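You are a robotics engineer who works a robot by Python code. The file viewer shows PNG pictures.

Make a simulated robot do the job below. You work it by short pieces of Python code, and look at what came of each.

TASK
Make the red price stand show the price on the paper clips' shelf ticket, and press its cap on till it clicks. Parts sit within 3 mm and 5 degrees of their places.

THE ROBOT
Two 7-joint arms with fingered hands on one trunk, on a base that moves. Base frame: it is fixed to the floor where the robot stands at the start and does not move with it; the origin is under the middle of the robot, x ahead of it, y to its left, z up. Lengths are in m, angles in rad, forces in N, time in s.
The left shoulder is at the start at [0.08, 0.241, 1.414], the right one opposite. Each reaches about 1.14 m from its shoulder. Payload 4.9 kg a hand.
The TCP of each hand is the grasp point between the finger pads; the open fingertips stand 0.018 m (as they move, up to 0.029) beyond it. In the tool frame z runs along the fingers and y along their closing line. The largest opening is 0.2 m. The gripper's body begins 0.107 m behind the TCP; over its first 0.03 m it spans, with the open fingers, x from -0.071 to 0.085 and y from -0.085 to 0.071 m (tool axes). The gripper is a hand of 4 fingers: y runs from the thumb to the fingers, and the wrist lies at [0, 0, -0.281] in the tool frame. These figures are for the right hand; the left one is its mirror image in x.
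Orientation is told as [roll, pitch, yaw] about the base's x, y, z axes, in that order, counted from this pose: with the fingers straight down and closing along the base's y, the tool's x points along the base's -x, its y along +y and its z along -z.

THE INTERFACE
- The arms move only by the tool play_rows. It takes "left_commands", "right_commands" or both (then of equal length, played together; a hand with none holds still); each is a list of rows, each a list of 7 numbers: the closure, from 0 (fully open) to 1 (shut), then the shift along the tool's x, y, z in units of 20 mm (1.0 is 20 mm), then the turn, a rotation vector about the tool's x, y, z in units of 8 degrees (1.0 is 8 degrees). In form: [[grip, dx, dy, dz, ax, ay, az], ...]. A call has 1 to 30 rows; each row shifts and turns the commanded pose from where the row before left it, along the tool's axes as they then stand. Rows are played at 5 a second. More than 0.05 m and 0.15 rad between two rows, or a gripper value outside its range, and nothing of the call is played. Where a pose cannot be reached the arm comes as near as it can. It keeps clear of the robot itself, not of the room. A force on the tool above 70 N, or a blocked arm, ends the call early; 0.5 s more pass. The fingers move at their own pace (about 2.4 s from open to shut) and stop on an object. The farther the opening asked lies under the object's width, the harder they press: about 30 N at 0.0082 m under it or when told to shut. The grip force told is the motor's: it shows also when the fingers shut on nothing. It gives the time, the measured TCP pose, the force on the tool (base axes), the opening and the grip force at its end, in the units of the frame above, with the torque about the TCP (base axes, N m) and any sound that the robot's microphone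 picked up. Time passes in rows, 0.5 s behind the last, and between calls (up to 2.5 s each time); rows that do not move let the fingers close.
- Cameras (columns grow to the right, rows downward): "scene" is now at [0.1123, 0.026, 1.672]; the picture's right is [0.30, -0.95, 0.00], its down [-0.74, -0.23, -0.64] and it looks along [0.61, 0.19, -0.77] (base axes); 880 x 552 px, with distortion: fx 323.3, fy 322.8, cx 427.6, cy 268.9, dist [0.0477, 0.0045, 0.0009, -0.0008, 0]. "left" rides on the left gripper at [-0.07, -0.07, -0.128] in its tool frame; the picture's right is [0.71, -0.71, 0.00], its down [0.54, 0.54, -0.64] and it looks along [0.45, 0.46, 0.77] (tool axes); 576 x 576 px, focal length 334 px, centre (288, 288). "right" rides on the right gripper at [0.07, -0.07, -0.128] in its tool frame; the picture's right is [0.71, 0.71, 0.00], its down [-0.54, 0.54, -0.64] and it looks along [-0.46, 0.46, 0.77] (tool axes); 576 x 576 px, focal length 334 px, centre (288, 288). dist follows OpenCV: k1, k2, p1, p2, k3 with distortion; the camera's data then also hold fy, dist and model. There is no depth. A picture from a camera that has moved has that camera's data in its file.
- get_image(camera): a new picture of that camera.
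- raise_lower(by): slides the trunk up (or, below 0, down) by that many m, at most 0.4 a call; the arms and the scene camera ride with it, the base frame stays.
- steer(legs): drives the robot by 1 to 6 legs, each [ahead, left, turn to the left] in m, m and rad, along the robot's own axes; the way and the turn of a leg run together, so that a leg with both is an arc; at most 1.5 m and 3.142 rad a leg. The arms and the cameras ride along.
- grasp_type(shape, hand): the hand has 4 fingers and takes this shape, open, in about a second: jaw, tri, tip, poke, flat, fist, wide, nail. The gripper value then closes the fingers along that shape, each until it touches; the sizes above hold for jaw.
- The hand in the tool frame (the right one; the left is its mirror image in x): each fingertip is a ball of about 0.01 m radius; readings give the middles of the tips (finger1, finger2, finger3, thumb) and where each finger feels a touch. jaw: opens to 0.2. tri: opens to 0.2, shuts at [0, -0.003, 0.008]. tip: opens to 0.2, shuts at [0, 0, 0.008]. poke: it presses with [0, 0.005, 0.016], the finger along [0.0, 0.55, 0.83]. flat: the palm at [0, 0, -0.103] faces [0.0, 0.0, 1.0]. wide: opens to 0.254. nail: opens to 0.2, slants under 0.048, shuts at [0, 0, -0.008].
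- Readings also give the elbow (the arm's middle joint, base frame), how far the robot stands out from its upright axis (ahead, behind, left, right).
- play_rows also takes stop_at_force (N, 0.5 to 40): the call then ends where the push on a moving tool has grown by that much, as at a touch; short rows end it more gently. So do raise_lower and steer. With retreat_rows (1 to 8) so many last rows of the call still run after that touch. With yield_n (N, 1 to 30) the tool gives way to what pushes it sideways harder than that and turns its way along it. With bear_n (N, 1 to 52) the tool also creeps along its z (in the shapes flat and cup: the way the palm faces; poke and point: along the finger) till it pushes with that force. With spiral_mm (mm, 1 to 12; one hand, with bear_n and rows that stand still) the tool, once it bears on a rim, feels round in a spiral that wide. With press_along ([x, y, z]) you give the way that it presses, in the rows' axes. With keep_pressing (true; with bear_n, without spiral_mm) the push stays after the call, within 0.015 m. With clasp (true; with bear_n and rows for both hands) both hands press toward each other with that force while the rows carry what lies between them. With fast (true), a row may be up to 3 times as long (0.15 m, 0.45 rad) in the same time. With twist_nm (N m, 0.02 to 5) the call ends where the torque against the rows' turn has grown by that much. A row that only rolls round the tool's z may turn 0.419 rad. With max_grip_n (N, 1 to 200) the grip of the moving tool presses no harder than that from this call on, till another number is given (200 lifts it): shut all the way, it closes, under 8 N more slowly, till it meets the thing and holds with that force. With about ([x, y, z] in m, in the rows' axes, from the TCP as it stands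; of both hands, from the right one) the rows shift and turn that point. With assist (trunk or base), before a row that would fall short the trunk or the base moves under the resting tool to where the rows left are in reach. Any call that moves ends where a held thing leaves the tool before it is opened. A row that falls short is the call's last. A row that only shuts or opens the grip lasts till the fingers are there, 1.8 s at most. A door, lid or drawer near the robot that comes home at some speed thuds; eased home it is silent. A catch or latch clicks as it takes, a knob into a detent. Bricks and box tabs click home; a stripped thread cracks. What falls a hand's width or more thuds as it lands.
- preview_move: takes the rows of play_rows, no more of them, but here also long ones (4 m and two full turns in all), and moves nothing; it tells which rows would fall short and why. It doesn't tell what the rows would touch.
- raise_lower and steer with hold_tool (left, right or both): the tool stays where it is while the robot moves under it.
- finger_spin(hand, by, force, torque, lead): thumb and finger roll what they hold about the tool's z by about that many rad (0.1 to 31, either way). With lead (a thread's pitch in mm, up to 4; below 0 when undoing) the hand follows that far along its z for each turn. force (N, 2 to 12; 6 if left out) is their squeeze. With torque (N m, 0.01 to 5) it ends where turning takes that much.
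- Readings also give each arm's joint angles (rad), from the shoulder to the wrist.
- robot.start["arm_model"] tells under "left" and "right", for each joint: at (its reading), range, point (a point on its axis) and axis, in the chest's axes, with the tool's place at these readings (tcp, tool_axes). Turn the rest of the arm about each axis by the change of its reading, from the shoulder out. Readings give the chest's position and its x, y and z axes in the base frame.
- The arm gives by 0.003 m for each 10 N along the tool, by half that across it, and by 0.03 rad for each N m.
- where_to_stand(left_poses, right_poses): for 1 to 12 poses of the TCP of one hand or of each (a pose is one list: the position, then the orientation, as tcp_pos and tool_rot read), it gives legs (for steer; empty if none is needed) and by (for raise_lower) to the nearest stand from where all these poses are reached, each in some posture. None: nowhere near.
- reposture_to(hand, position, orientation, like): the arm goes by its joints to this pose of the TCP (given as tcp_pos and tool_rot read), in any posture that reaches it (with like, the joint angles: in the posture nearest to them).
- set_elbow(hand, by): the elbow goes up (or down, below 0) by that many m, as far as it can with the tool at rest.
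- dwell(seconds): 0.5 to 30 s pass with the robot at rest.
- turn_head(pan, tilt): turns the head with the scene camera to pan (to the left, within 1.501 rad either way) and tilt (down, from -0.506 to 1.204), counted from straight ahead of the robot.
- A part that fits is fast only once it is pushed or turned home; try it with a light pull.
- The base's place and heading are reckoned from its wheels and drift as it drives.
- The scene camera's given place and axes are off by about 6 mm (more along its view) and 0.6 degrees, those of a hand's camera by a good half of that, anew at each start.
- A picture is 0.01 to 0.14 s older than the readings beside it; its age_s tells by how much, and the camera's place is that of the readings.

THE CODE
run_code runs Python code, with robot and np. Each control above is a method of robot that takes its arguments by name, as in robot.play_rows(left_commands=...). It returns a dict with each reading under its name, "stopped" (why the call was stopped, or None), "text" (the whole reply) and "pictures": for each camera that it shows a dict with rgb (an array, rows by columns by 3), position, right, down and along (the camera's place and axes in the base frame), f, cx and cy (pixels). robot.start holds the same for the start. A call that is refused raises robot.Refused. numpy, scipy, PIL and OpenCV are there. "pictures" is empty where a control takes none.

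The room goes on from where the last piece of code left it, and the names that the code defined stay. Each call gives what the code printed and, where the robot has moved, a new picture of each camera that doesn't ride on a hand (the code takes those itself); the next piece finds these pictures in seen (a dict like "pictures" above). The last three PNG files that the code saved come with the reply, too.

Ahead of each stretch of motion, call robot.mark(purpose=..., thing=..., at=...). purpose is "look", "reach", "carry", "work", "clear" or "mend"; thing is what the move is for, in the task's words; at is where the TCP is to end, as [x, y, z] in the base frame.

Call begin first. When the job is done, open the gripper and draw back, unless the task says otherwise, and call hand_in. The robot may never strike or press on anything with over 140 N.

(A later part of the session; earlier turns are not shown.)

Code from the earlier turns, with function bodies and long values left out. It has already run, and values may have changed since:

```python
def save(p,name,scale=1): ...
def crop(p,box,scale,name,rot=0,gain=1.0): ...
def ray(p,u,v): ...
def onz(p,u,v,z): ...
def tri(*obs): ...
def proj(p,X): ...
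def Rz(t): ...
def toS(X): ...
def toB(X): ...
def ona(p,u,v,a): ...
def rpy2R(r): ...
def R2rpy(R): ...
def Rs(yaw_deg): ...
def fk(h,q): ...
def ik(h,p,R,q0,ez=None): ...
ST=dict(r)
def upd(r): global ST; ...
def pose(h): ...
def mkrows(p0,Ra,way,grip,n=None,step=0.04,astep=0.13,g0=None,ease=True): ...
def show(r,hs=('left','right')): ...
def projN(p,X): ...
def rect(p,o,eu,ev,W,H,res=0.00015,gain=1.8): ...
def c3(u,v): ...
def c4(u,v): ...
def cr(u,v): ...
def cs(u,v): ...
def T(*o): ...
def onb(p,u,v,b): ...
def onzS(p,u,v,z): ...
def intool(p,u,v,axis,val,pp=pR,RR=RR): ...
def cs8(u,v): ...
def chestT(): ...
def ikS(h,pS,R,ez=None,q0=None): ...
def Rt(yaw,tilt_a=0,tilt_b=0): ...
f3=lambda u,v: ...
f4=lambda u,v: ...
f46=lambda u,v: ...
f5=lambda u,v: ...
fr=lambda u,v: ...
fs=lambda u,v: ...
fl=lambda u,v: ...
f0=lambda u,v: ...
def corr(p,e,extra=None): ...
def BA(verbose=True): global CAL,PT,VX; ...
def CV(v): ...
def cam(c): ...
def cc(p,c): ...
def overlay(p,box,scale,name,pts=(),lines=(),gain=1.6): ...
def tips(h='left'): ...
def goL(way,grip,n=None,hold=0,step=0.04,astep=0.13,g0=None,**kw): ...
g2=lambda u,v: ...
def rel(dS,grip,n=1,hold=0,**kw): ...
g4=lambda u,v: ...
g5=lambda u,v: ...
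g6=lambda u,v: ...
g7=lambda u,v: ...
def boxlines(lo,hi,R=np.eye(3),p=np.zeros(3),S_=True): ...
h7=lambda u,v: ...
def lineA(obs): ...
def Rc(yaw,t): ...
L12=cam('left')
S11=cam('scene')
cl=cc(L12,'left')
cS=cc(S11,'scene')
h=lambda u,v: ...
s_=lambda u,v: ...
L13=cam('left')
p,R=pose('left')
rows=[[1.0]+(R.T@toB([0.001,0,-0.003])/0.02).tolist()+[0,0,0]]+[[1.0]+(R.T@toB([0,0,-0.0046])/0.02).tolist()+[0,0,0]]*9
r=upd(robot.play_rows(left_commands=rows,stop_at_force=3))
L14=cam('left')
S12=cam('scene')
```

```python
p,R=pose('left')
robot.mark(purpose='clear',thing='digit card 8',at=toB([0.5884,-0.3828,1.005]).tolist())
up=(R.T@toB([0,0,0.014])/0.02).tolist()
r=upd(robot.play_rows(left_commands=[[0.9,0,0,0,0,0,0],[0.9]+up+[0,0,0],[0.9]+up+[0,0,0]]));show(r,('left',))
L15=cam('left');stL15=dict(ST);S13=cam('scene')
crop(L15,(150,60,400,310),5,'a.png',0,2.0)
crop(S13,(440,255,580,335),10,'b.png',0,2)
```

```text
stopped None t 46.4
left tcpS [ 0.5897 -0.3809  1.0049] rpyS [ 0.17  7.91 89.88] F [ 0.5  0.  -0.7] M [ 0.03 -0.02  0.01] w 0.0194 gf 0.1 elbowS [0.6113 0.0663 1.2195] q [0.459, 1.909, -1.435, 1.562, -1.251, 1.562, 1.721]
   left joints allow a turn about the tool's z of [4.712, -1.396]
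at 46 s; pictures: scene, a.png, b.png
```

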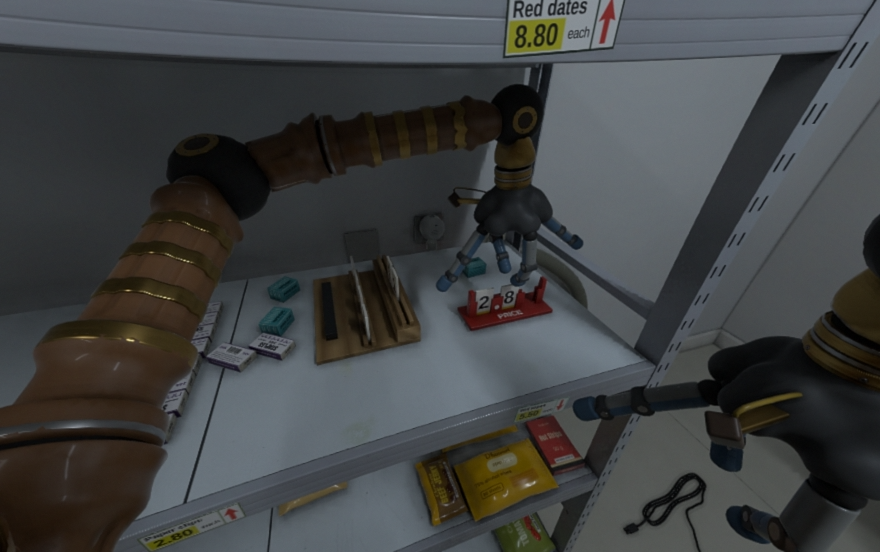

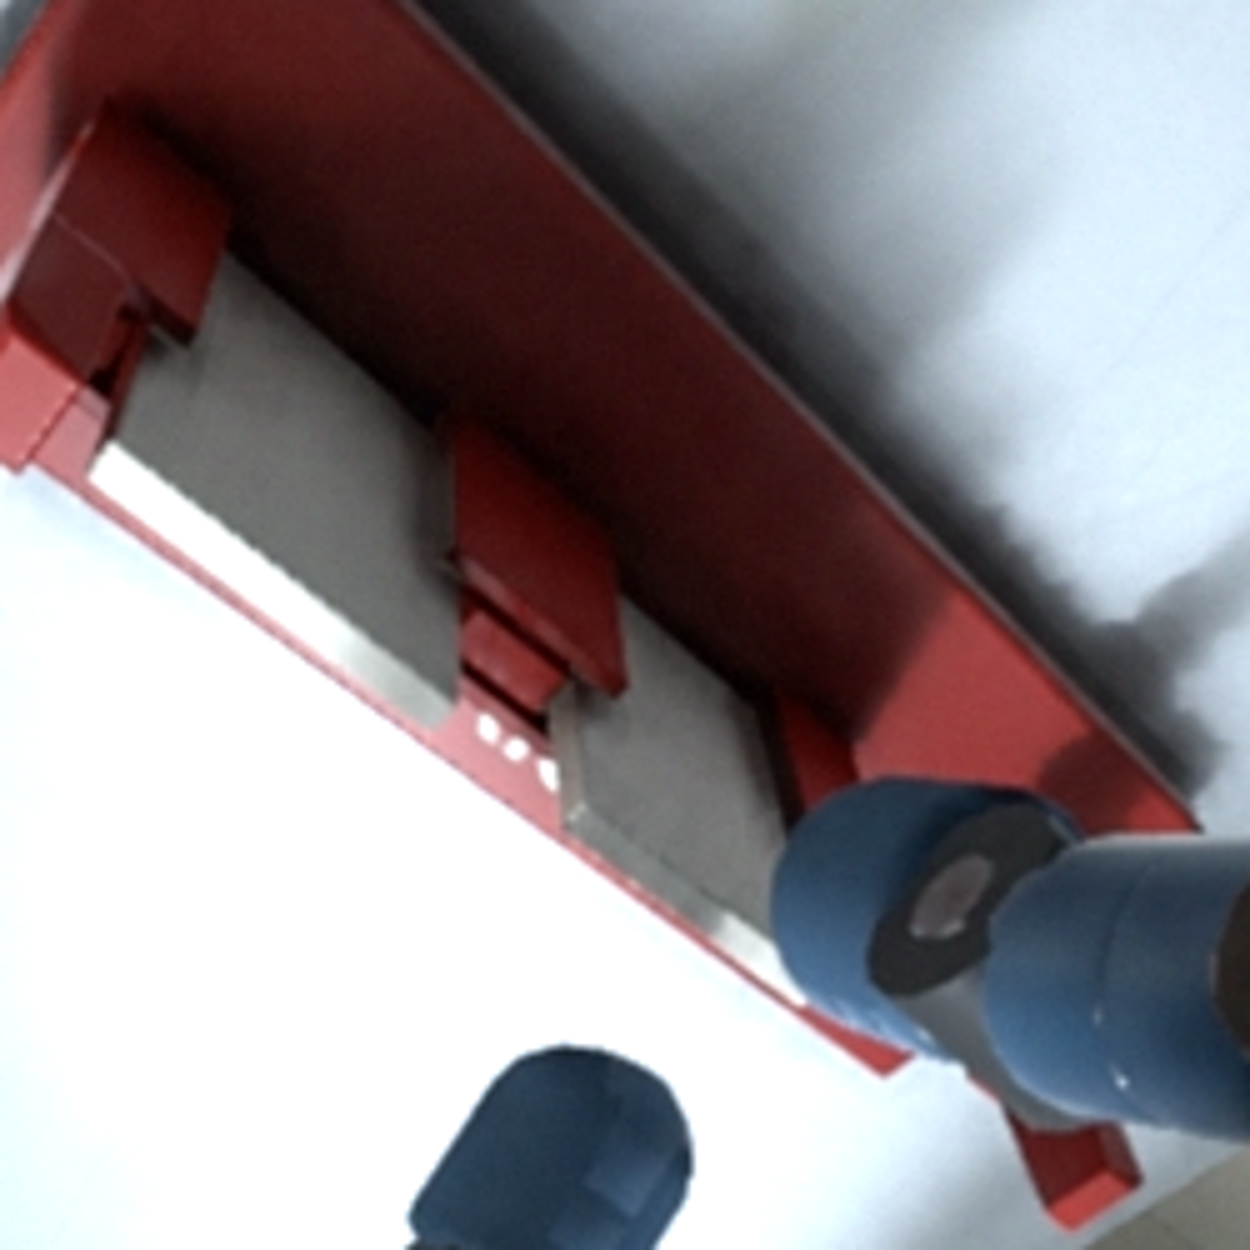

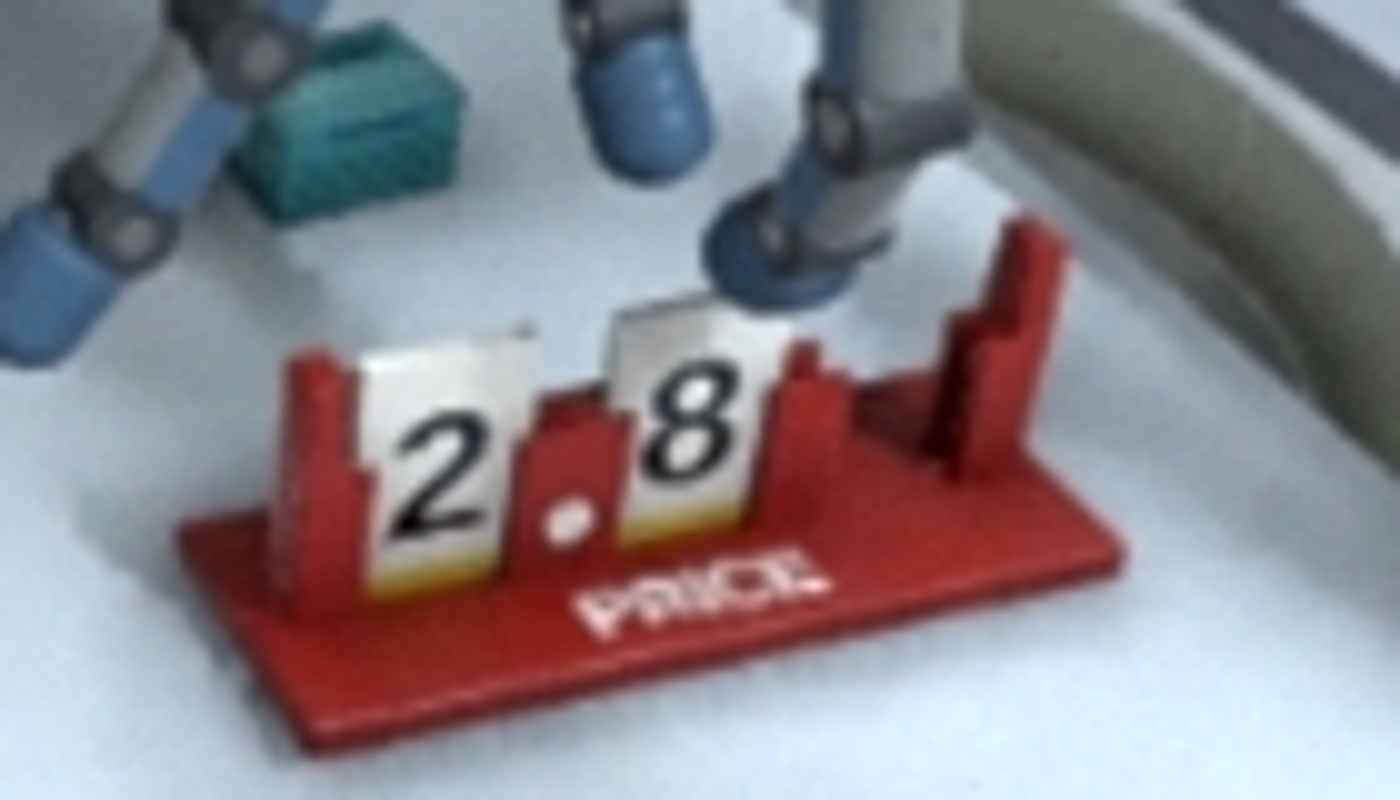

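```python
robot.mark(purpose='reach',thing='digit card 0',at=toB([0.7295,-0.0912,0.971]).tolist())
goL([([0.589,-0.33,1.016],Rc(80,3)),([0.60,-0.163,1.016],Rc(25,2)),([0.63,-0.103,1.012],Rc(5,2)),([0.715,-0.0912,0.999],Rc(0,2)),([0.728,-0.0912,0.985],Rc(0,2))],0.9,step=0.03,astep=0.14)
print(ST['left_fingertips'])
L16=cam('left');stL16=dict(ST);S14=cam('scene')
overlay(cc(L16,'left'),(100,60,460,420),3.5,'a.png',pts=[tips()[1],tips()[3]]+[toB(PT[k]) for k in ['c0n','c0f','cxf','c3f','c9f','c9n','capFR','capFL','capNL','capNR','rackBL']])
crop(S14,(300,190,440,350),7,'b.png',0,2.2)
```

```text
stopped None t 50.1
left tcpS [ 0.7285 -0.0909  0.9842] rpyS [-0.06  1.95  0.16] F [-0.1  0.3  0.3] M [ 0.03 -0.03  0.01] w 0.0194 gf 0.1 elbowS [0.6085 0.2986 1.1789] q [0.993, 1.808, -1.339, 1.721, -1.265, 1.761, -0.206]
   left joints allow a turn about the tool's z of [2.793, -2.618]
[[-0.143, 0.0001, -0.0101], [0.0005, 0.0188, 0.0079], [0.1463, -0.0003, -0.013], [0.0, -0.0192, 0.0086]]
at 50 s; pictures: scene, a.png, b.png
```

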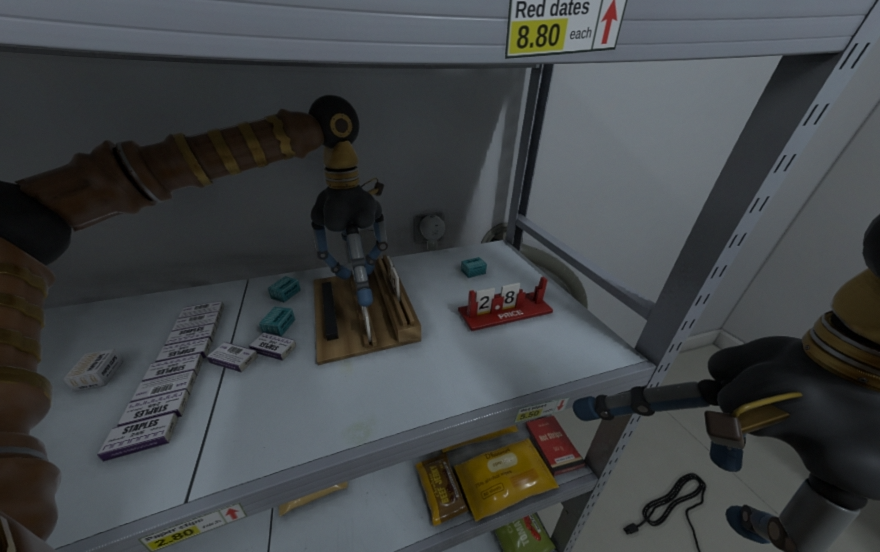

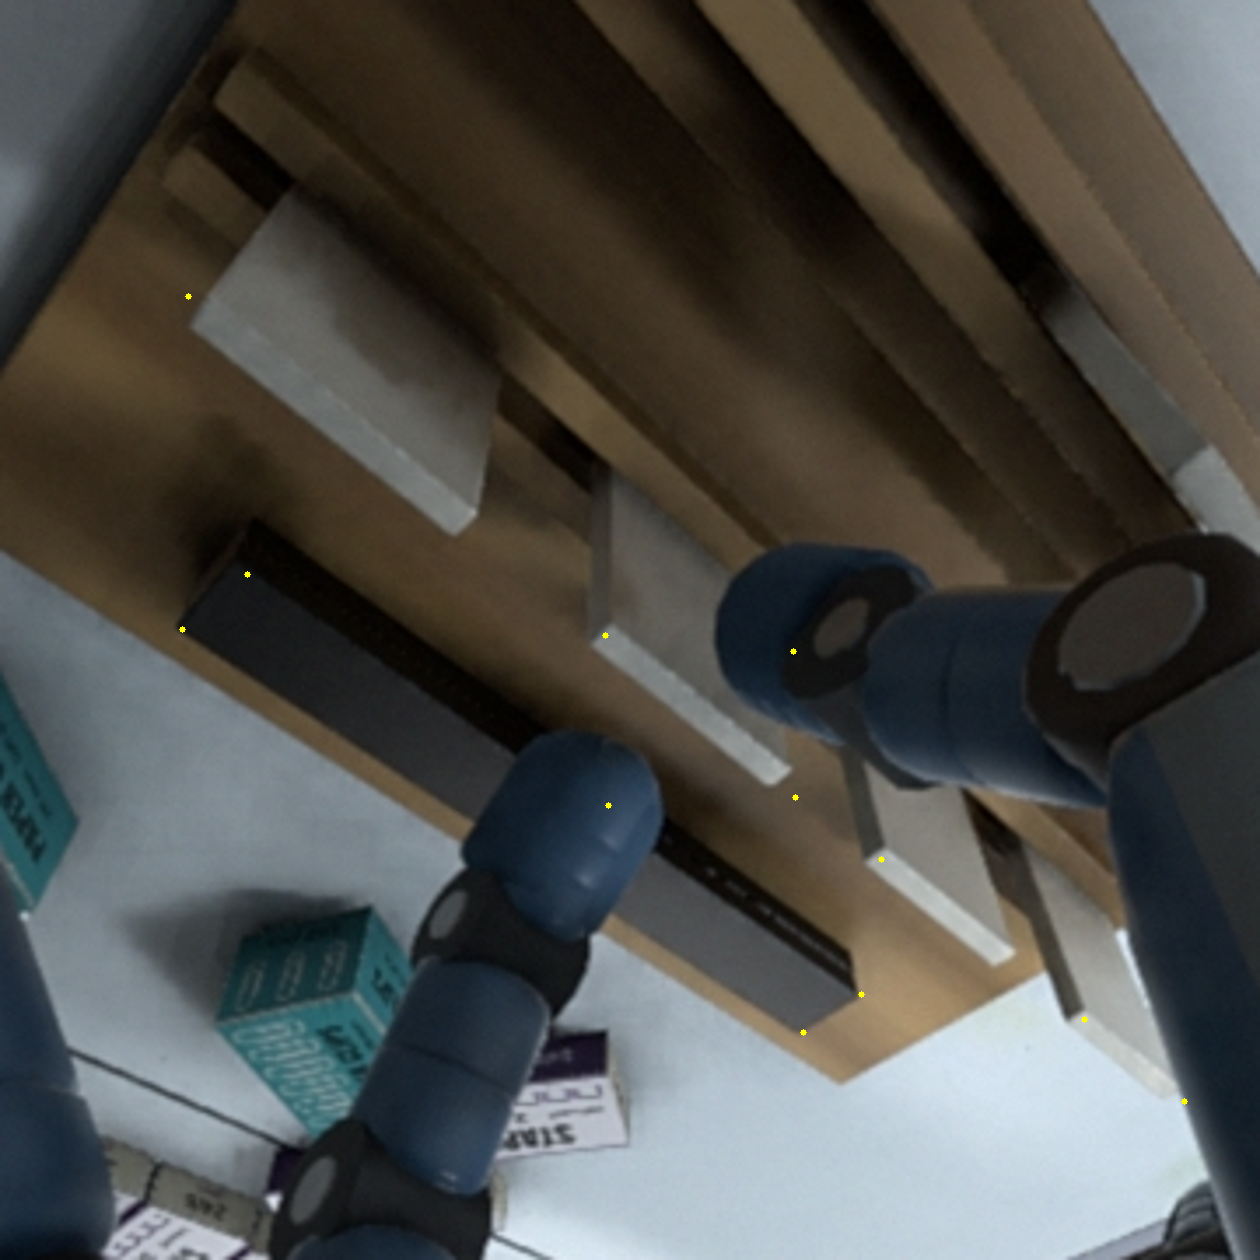

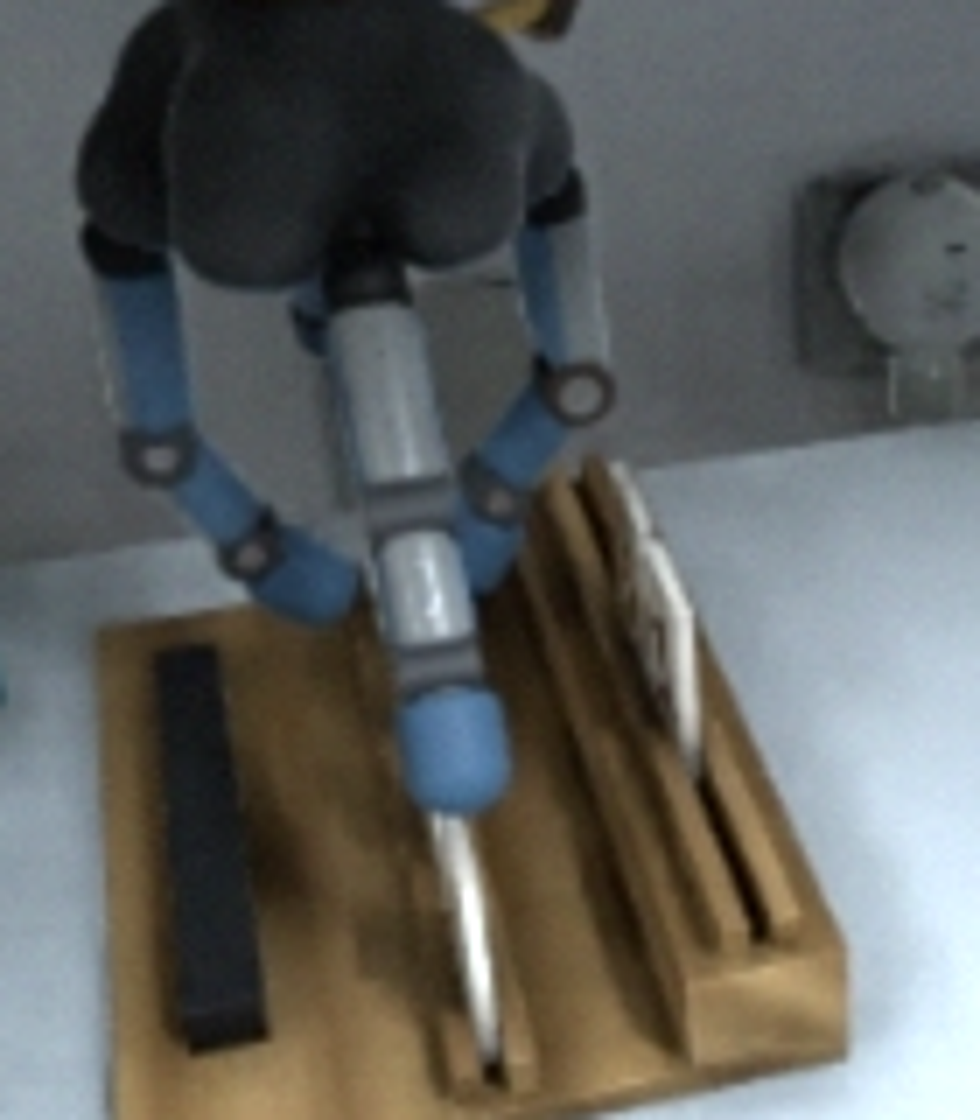

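```python
p,R=pose('left')
dd=lambda v:(R.T@toB(v)/0.02).tolist()+[0,0,0]
r=upd(robot.play_rows(left_commands=[[0.9]+dd([0.0005,0,-0.007]),[0.9]+dd([0.0005,0,-0.0062])]));show(r,('left',))
if abs(ST['left_tcp_pos'][2]-0.971)<0.002 and np.linalg.norm(ST['left_contact_force'])<2.5:
    robot.mark(purpose='carry',thing='digit card 0',at=toB([0.5885,-0.43,1.017]).tolist())
    r=upd(robot.play_rows(left_commands=[[1,0,0,0,0,0,0],[1]+dd([0,0,0.01]),[1]+dd([0,0,0.013]),[1]+dd([0,0,0.013]),[1]+dd([0,0,0.011])],max_grip_n=12));show(r,('left',));print(ST['left_fingertips'])
L17=cam('left');stL17=dict(ST)
overlay(cc(L17,'left'),(100,60,460,420),3.5,'a.png',pts=[toB(PT[k]) for k in ['cxf','c3f','c9f','c9n']])
```

```text
stopped None t 51.0
left tcpS [ 0.7297 -0.0912  0.9696] rpyS [-0.    1.95  0.33] F [-0.5  0.8  0.4] M [ 0.   -0.01  0.03] w 0.0194 gf 0.0 elbowS [0.6114 0.301  1.1719] q [0.995, 1.794, -1.354, 1.733, -1.283, 1.745, -0.202]
   left joints allow a turn about the tool's z of [2.793, -2.793]
stopped None t 53.3
left tcpS [ 0.7295 -0.0906  1.0194] rpyS [-0.    1.95  0.33] F [ 0.  -0.1 -0.5] M [-0.   -0.02  0.04] w 0.0013 gf 12.5 elbowS [0.604  0.2905 1.1973] q [0.984, 1.85, -1.306, 1.679, -1.227, 1.796, -0.218]
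   left_touch [None, [-0.0001, 0.0023, 0.008], None, [0.0, -0.0024, 0.0083]]
   left joints allow a turn about the tool's z of [2.793, -2.094]
[[-0.1197, -0.0003, 0.0043], [-0.0002, 0.0092, 0.0079], [0.1179, -0.0009, 0.0048], [0.0009, -0.01, 0.0076]]
at 53 s; pictures: scene, a.png
```

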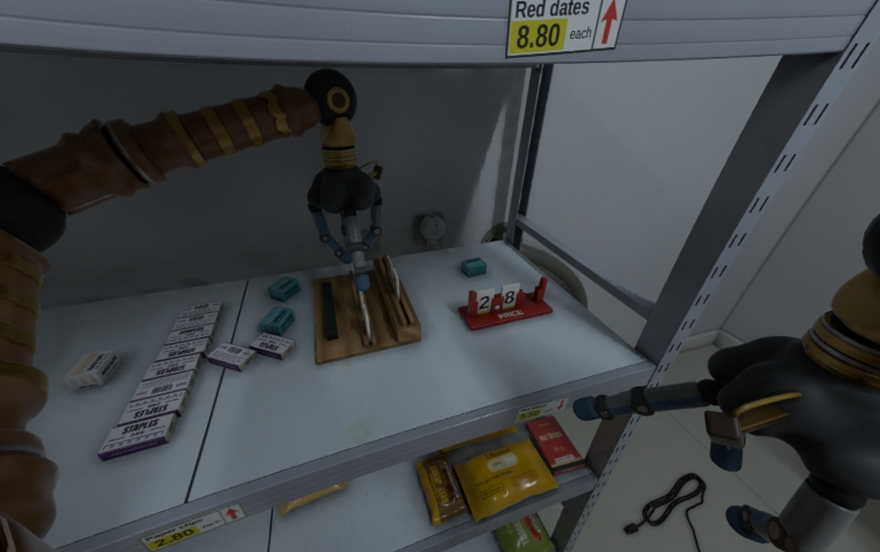

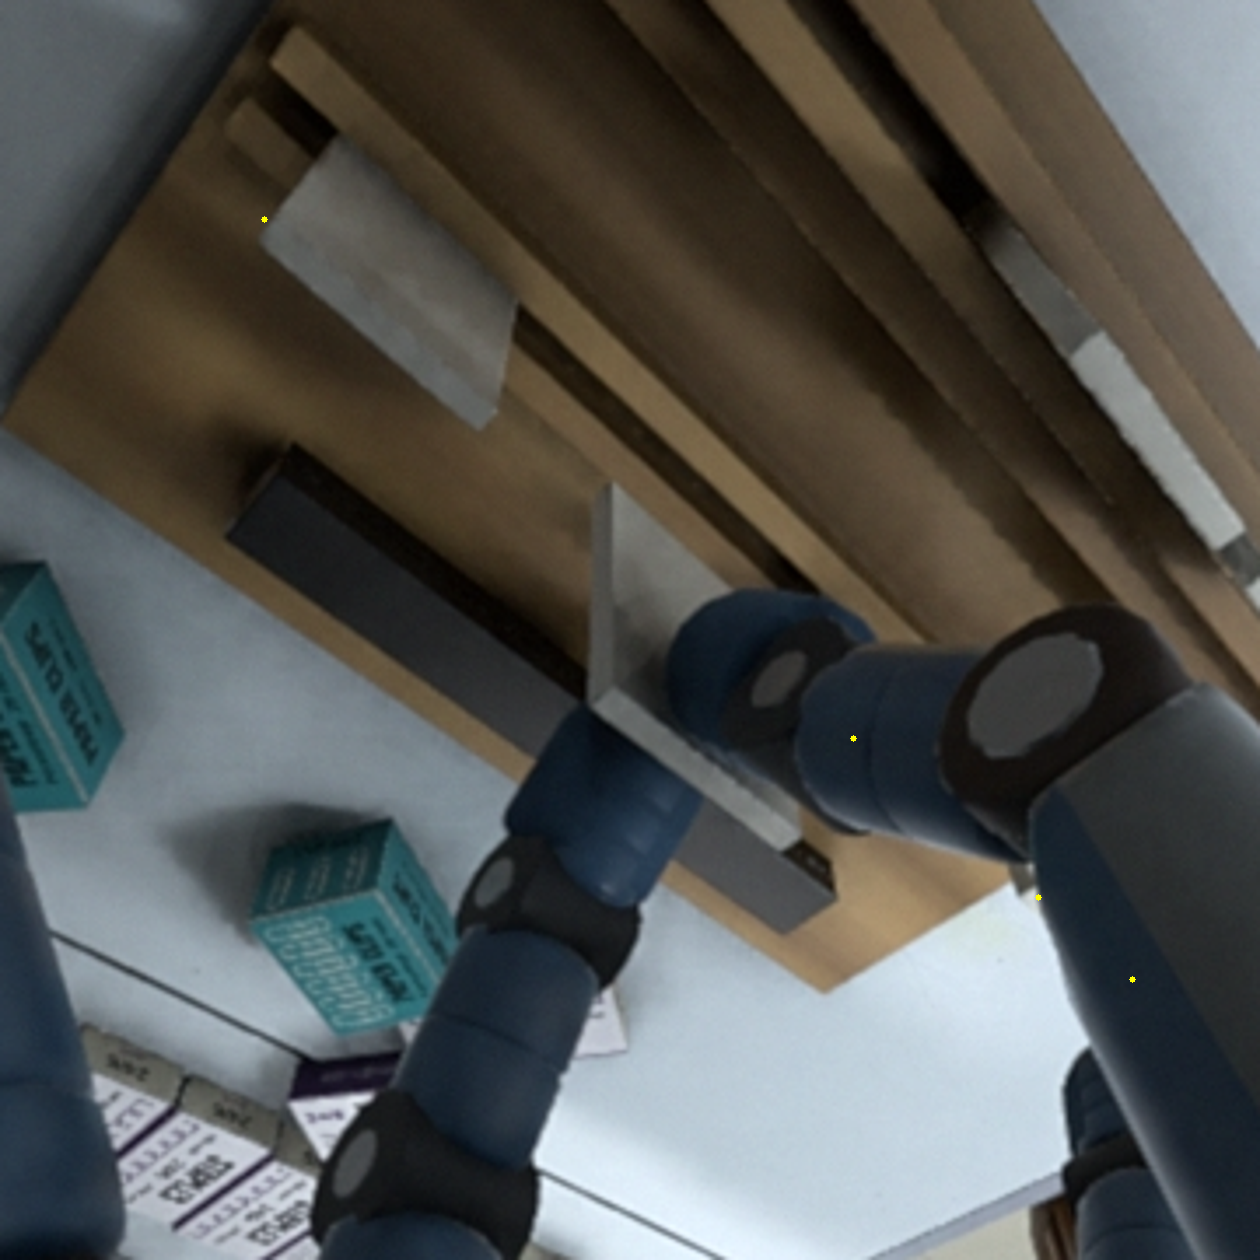

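```python
t=2
goL([([0.725,-0.120,1.018],Rc(0,t)),([0.65,-0.124,1.018],Rc(10,t)),([0.60,-0.135,1.018],Rc(35,t)),([0.578,-0.19,1.018],Rc(68,t)),([0.566,-0.26,1.018],Rc(90,t)),([0.566,-0.415,1.018],Rc(90,t)),([0.572,-0.428,1.017],Rc(90,t)),([0.587,-0.429,1.016],Rc(90,t))],1.0,step=0.022,astep=0.13)
print(ST['left_fingertips'])
L18=cam('left');stL18=dict(ST);S15=cam('scene')
crop(L18,(190,110,370,310),6,'a.png',0,2.2)
crop(S15,(460,240,600,335),10,'b.png',0,2)
```

```text
stopped None t 58.9
left tcpS [ 0.5862 -0.4333  1.0193] rpyS [-0.11  2.01 89.66] F [ 0.4  0.1 -0.5] M [-0.01 -0.    0.01] w 0.0011 gf 11.8 elbowS [ 0.5789 -0.0098  1.2247] q [0.257, 1.936, -1.503, 1.311, -1.241, 1.686, 1.662]
   left_touch [None, [0.0003, 0.0022, 0.0076], None, [0.0004, -0.0029, 0.0079]]
   left joints allow a turn about the tool's z of [4.712, -1.396]
[[-0.1154, 0.0006, 0.0067], [-0.0002, 0.0092, 0.0079], [0.1163, 0.0003, 0.0073], [0.0009, -0.01, 0.0076]]
at 59 s; pictures: scene, a.png, b.png
```

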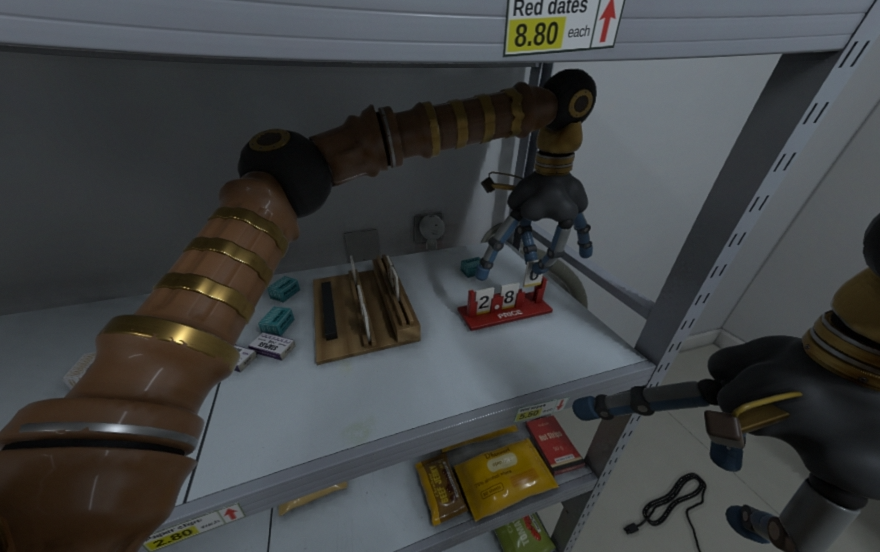

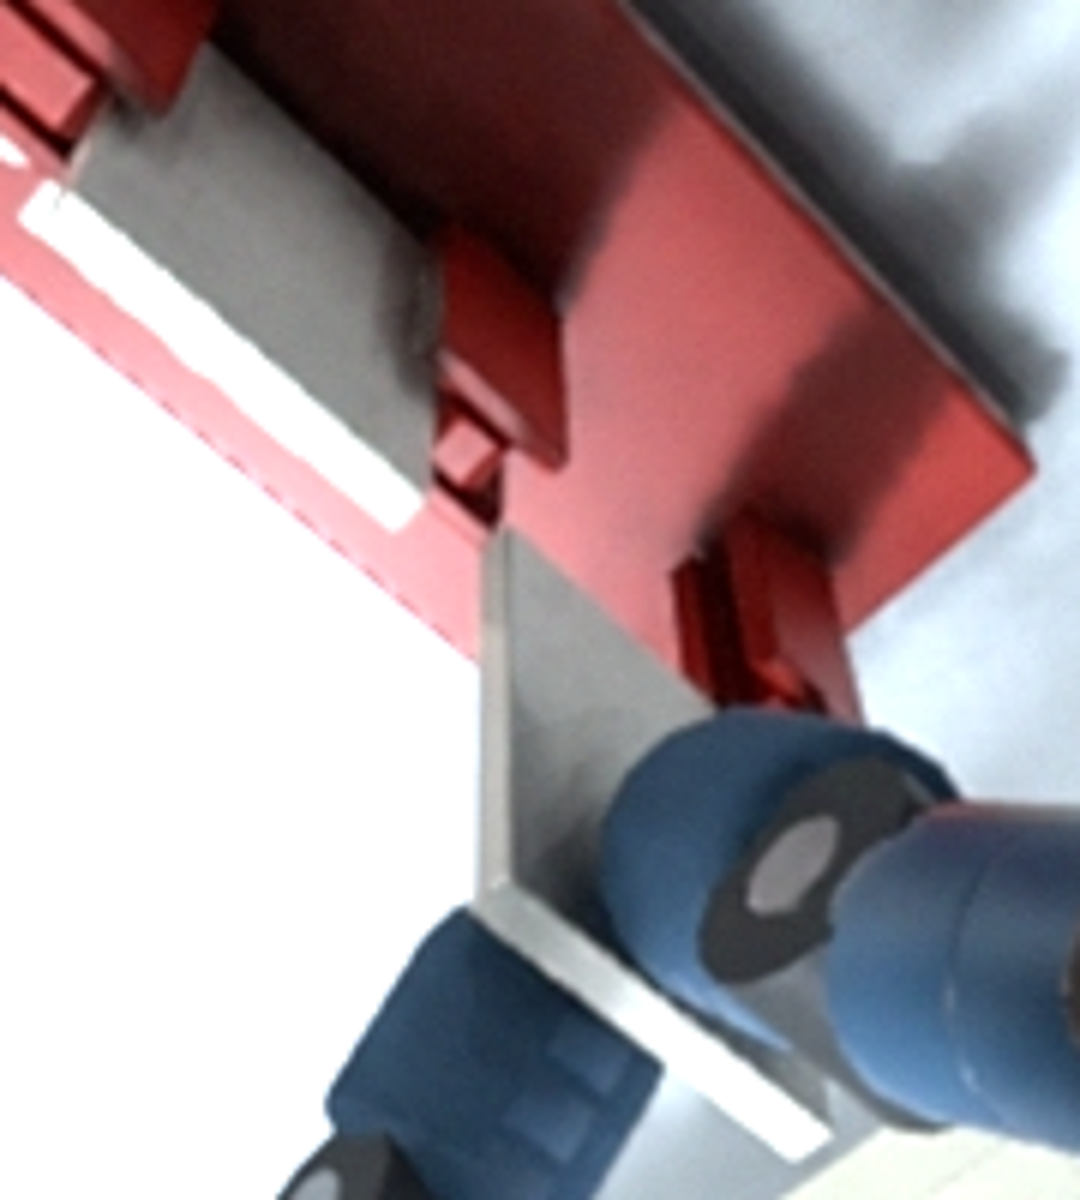

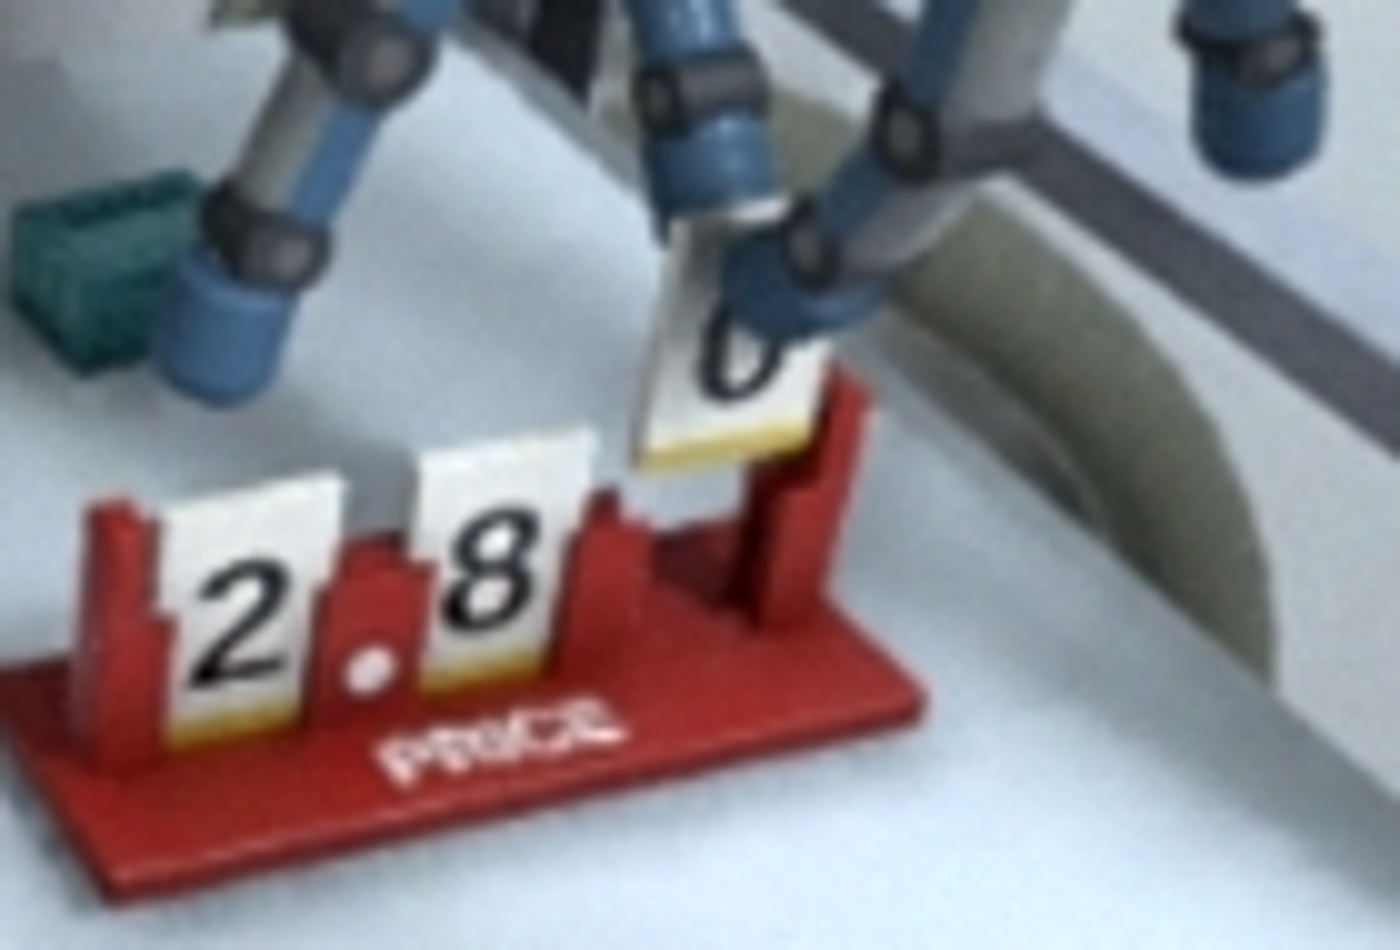

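```python
cl=cc(L18,'left');cS=cc(S15,'scene')
h=lambda u,v:(cl,190+u/6,110+v/6)
s_=lambda u,v:(cS,460+u/10,240+v/10)
print('card BL back',[onzS(*h(508,526),z) for z in (0.958,0.960,0.962)],'front',onzS(*h(483,545),0.960),'edge',onzS(*h(715,710),0.960))
print('tri front corner',T(h(483,545),s_(643,473)))
print('scene edge',ona(*s_(643,473),0.585),ona(*s_(808,443),0.585),'lip ref',ona(*s_(617,490),0.5945),ona(*s_(748,465),0.5945))
for nm,u,v,z in [('P2 back lip R',568,460,0.9502),('P2 back lip L',445,350,0.9502),('web R back',497,445,0.948),('web R front',465,485,0.948),('R back lip L',772,660,0.9502),('8 top R back',425,497,0.971),('8 top R front',397,532,0.971),('8 top L back',58,183,0.971),('stand BR',1037,468,0.911)]:
    print(nm,onzS(*h(u,v),z))
print('top corner',onzS(*h(502,885),1.020),onzS(*h(475,910),1.020),onzS(*h(833,1133),1.020),onzS(*h(795,1162),1.020))
```

```text
card BL back [array([ 0.5886, -0.4177,  0.958 ]), array([ 0.5893, -0.4171,  0.96  ]), array([ 0.59  , -0.4164,  0.962 ])] front [ 0.5861 -0.4167  0.96  ] edge [ 0.589  -0.4474  0.96  ]
tri front corner (array([ 0.5856, -0.4174,  0.9593]), array([0.6, 0.6]))
scene edge [ 0.585  -0.4176  0.9599] [ 0.585  -0.4572  0.9591] lip ref [ 0.5945 -0.4194  0.9487] [ 0.5945 -0.4513  0.9484]
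P2 back lip R [ 0.5953 -0.4199  0.9502]
P2 back lip L [ 0.5952 -0.4032  0.9502]
web R back [ 0.5908 -0.4142  0.948 ]
web R front [ 0.5853 -0.4147  0.948 ]
R back lip L [ 0.5942 -0.4522  0.9502]
8 top R back [ 0.5901 -0.4059  0.971 ]
8 top R front [ 0.5857 -0.4063  0.971 ]
8 top L back [ 0.59   -0.3656  0.971 ]
stand BR [ 0.6226 -0.4758  0.911 ]
top corner [ 0.5887 -0.4169  1.02  ] [ 0.5855 -0.417   1.02  ] [ 0.5888 -0.4556  1.02  ] [ 0.5843 -0.4557  1.02  ]
at 59 s; pictures: none, as the robot has not moved
```

```python
robot.mark(purpose='carry',thing='digit card 0',at=toB([0.587,-0.4323,0.994]).tolist())
rel([0.0009,0.001,-0.006],1.0,n=2)
pS=toS(ST['left_tcp_pos'])
if abs(pS[0]-0.5871)<0.0012 and abs(pS[1]+0.4323)<0.0015:
    p,R=pose('left')
    dz=(0.9942-pS[2])
    rows=[[1.0]+(R.T@toB([0.5873-pS[0],-0.4323-pS[1],dz/5])/0.02).tolist()+[0,0,0]]+[[1.0]+(R.T@toB([0,0,dz/5])/0.02).tolist()+[0,0,0]]*4
    r=upd(robot.play_rows(left_commands=rows,stop_at_force=3.5));show(r,('left',))
L19=cam('left');stL19=dict(ST);S16=cam('scene')
crop(L19,(190,110,370,310),6,'a.png',0,2.2)
crop(S16,(460,240,600,335),10,'b.png',0,2)
```

```text
stopped None t 59.7
left tcpS [ 0.5876 -0.4325  1.0117] rpyS [-0.34  2.06 89.88] F [-0.4 -0.  -0.1] M [-0.01  0.03  0.  ] w 0.0011 gf 11.5 elbowS [ 0.5806 -0.0098  1.2231] q [0.264, 1.929, -1.508, 1.323, -1.248, 1.676, 1.663]
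   left_touch [None, [-0.0001, 0.002, 0.0073], None, [0.0, -0.0039, 0.0087]]
   left joints allow a turn about the tool's z of [4.712, -1.396]
stopped None t 61.3
left tcpS [ 0.5849 -0.431   0.9925] rpyS [-0.34  2.06 89.88] F [-0.6 -0.1 -0.2] M [-0.01 -0.04  0.  ] w 0.0013 gf 12.0 elbowS [ 0.5887 -0.0076  1.2153] q [0.274, 1.909, -1.52, 1.354, -1.26, 1.651, 1.679]
   left_touch [None, [0.0005, 0.0024, 0.0077], None, [-0.0005, -0.0033, 0.008]]
   left joints allow a turn about the tool's z of [4.712, -1.396]
at 61 s; pictures: scene, a.png, b.png
```

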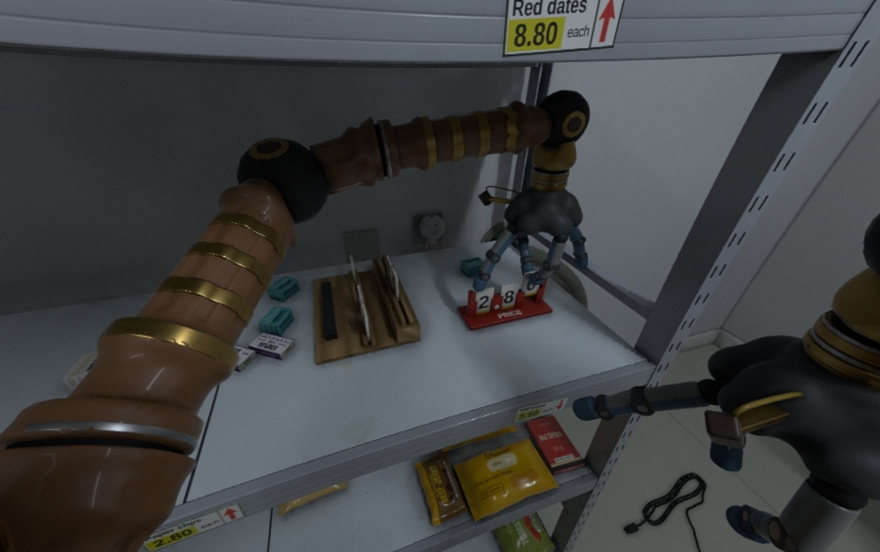

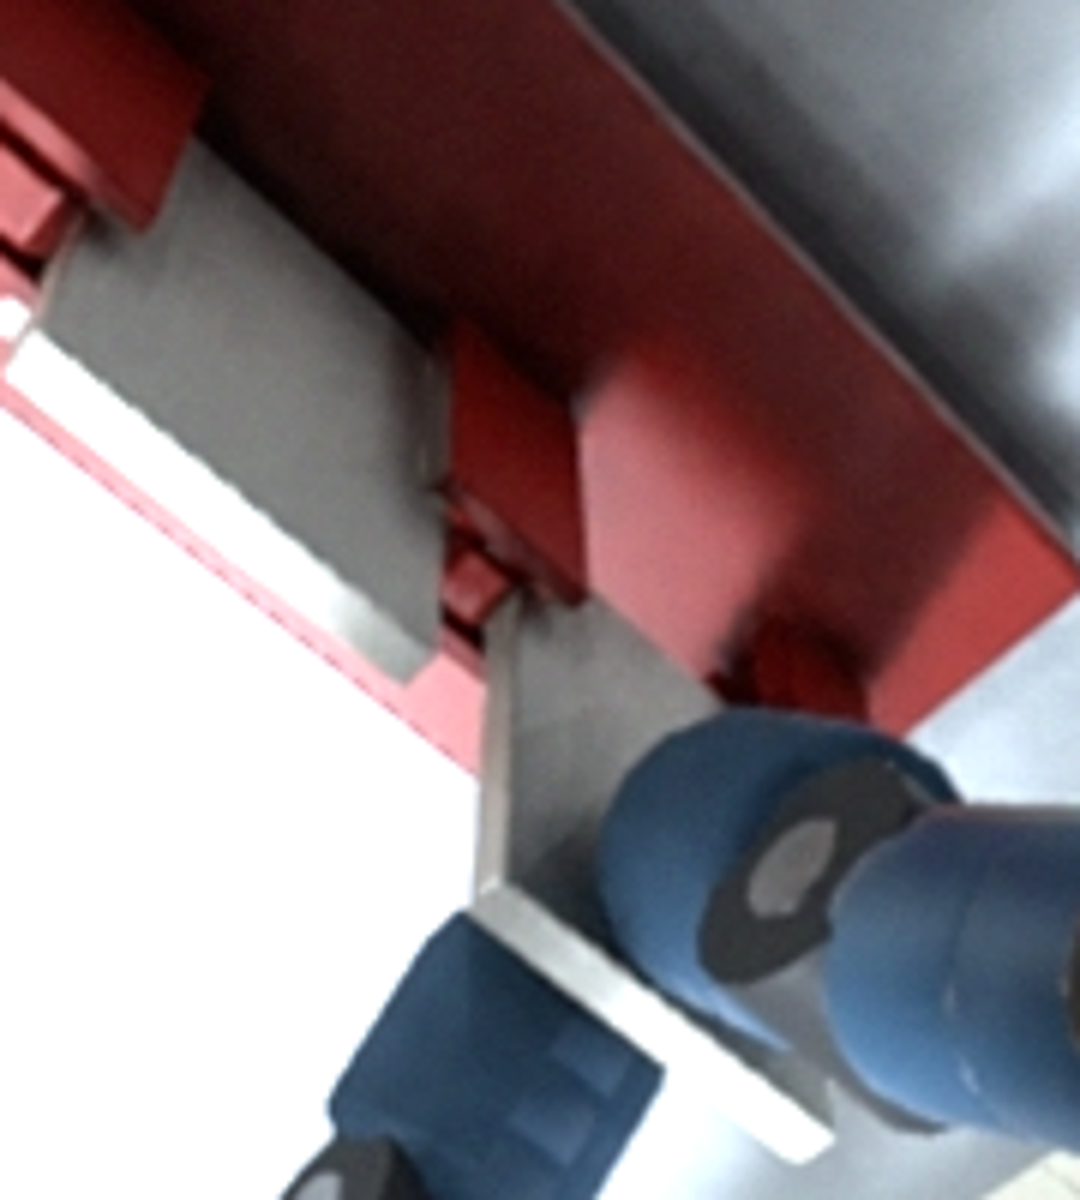

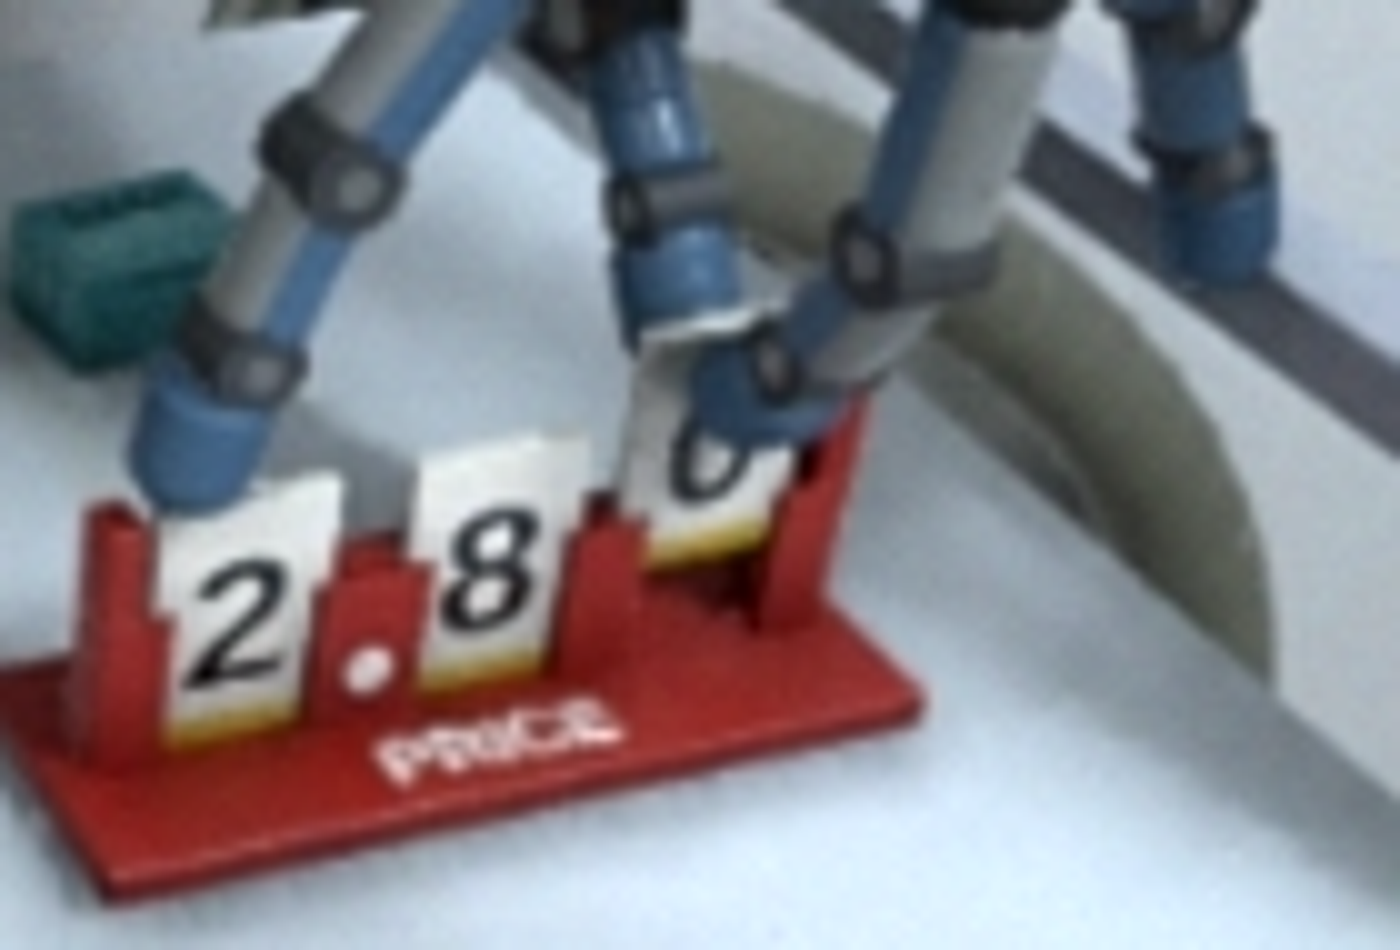

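```python
p,R=pose('left')
robot.mark(purpose='clear',thing='digit card 0',at=toB([0.586,-0.431,1.008]).tolist())
r=upd(robot.play_rows(left_commands=[[0.9]+(R.T@toB([0.001,0,0.001])/0.02).tolist()+[0,0,0],[0.9,0,0,0,0,0,0],[0.88]+(R.T@toB([0,0,0.014])/0.02).tolist()+[0,0,0]]));show(r,('left',))
L20=cam('left');stL20=dict(ST);S17=cam('scene')
crop(L20,(60,0,420,330),3.5,'a.png',0,2.0)
crop(S17,(440,250,580,335),10,'b.png',0,2)
```

```text
stopped None t 62.3
left tcpS [ 0.5874 -0.4291  1.009 ] rpyS [-0.34  2.06 89.88] F [-0.8 -0.8 -0.6] M [0.04 0.01 0.03] w 0.0226 gf 0.0 elbowS [ 0.587  -0.0059  1.2217] q [0.271, 1.927, -1.51, 1.333, -1.248, 1.669, 1.667]
   left joints allow a turn about the tool's z of [4.712, -1.396]
at 62 s; pictures: scene, a.png, b.png
```

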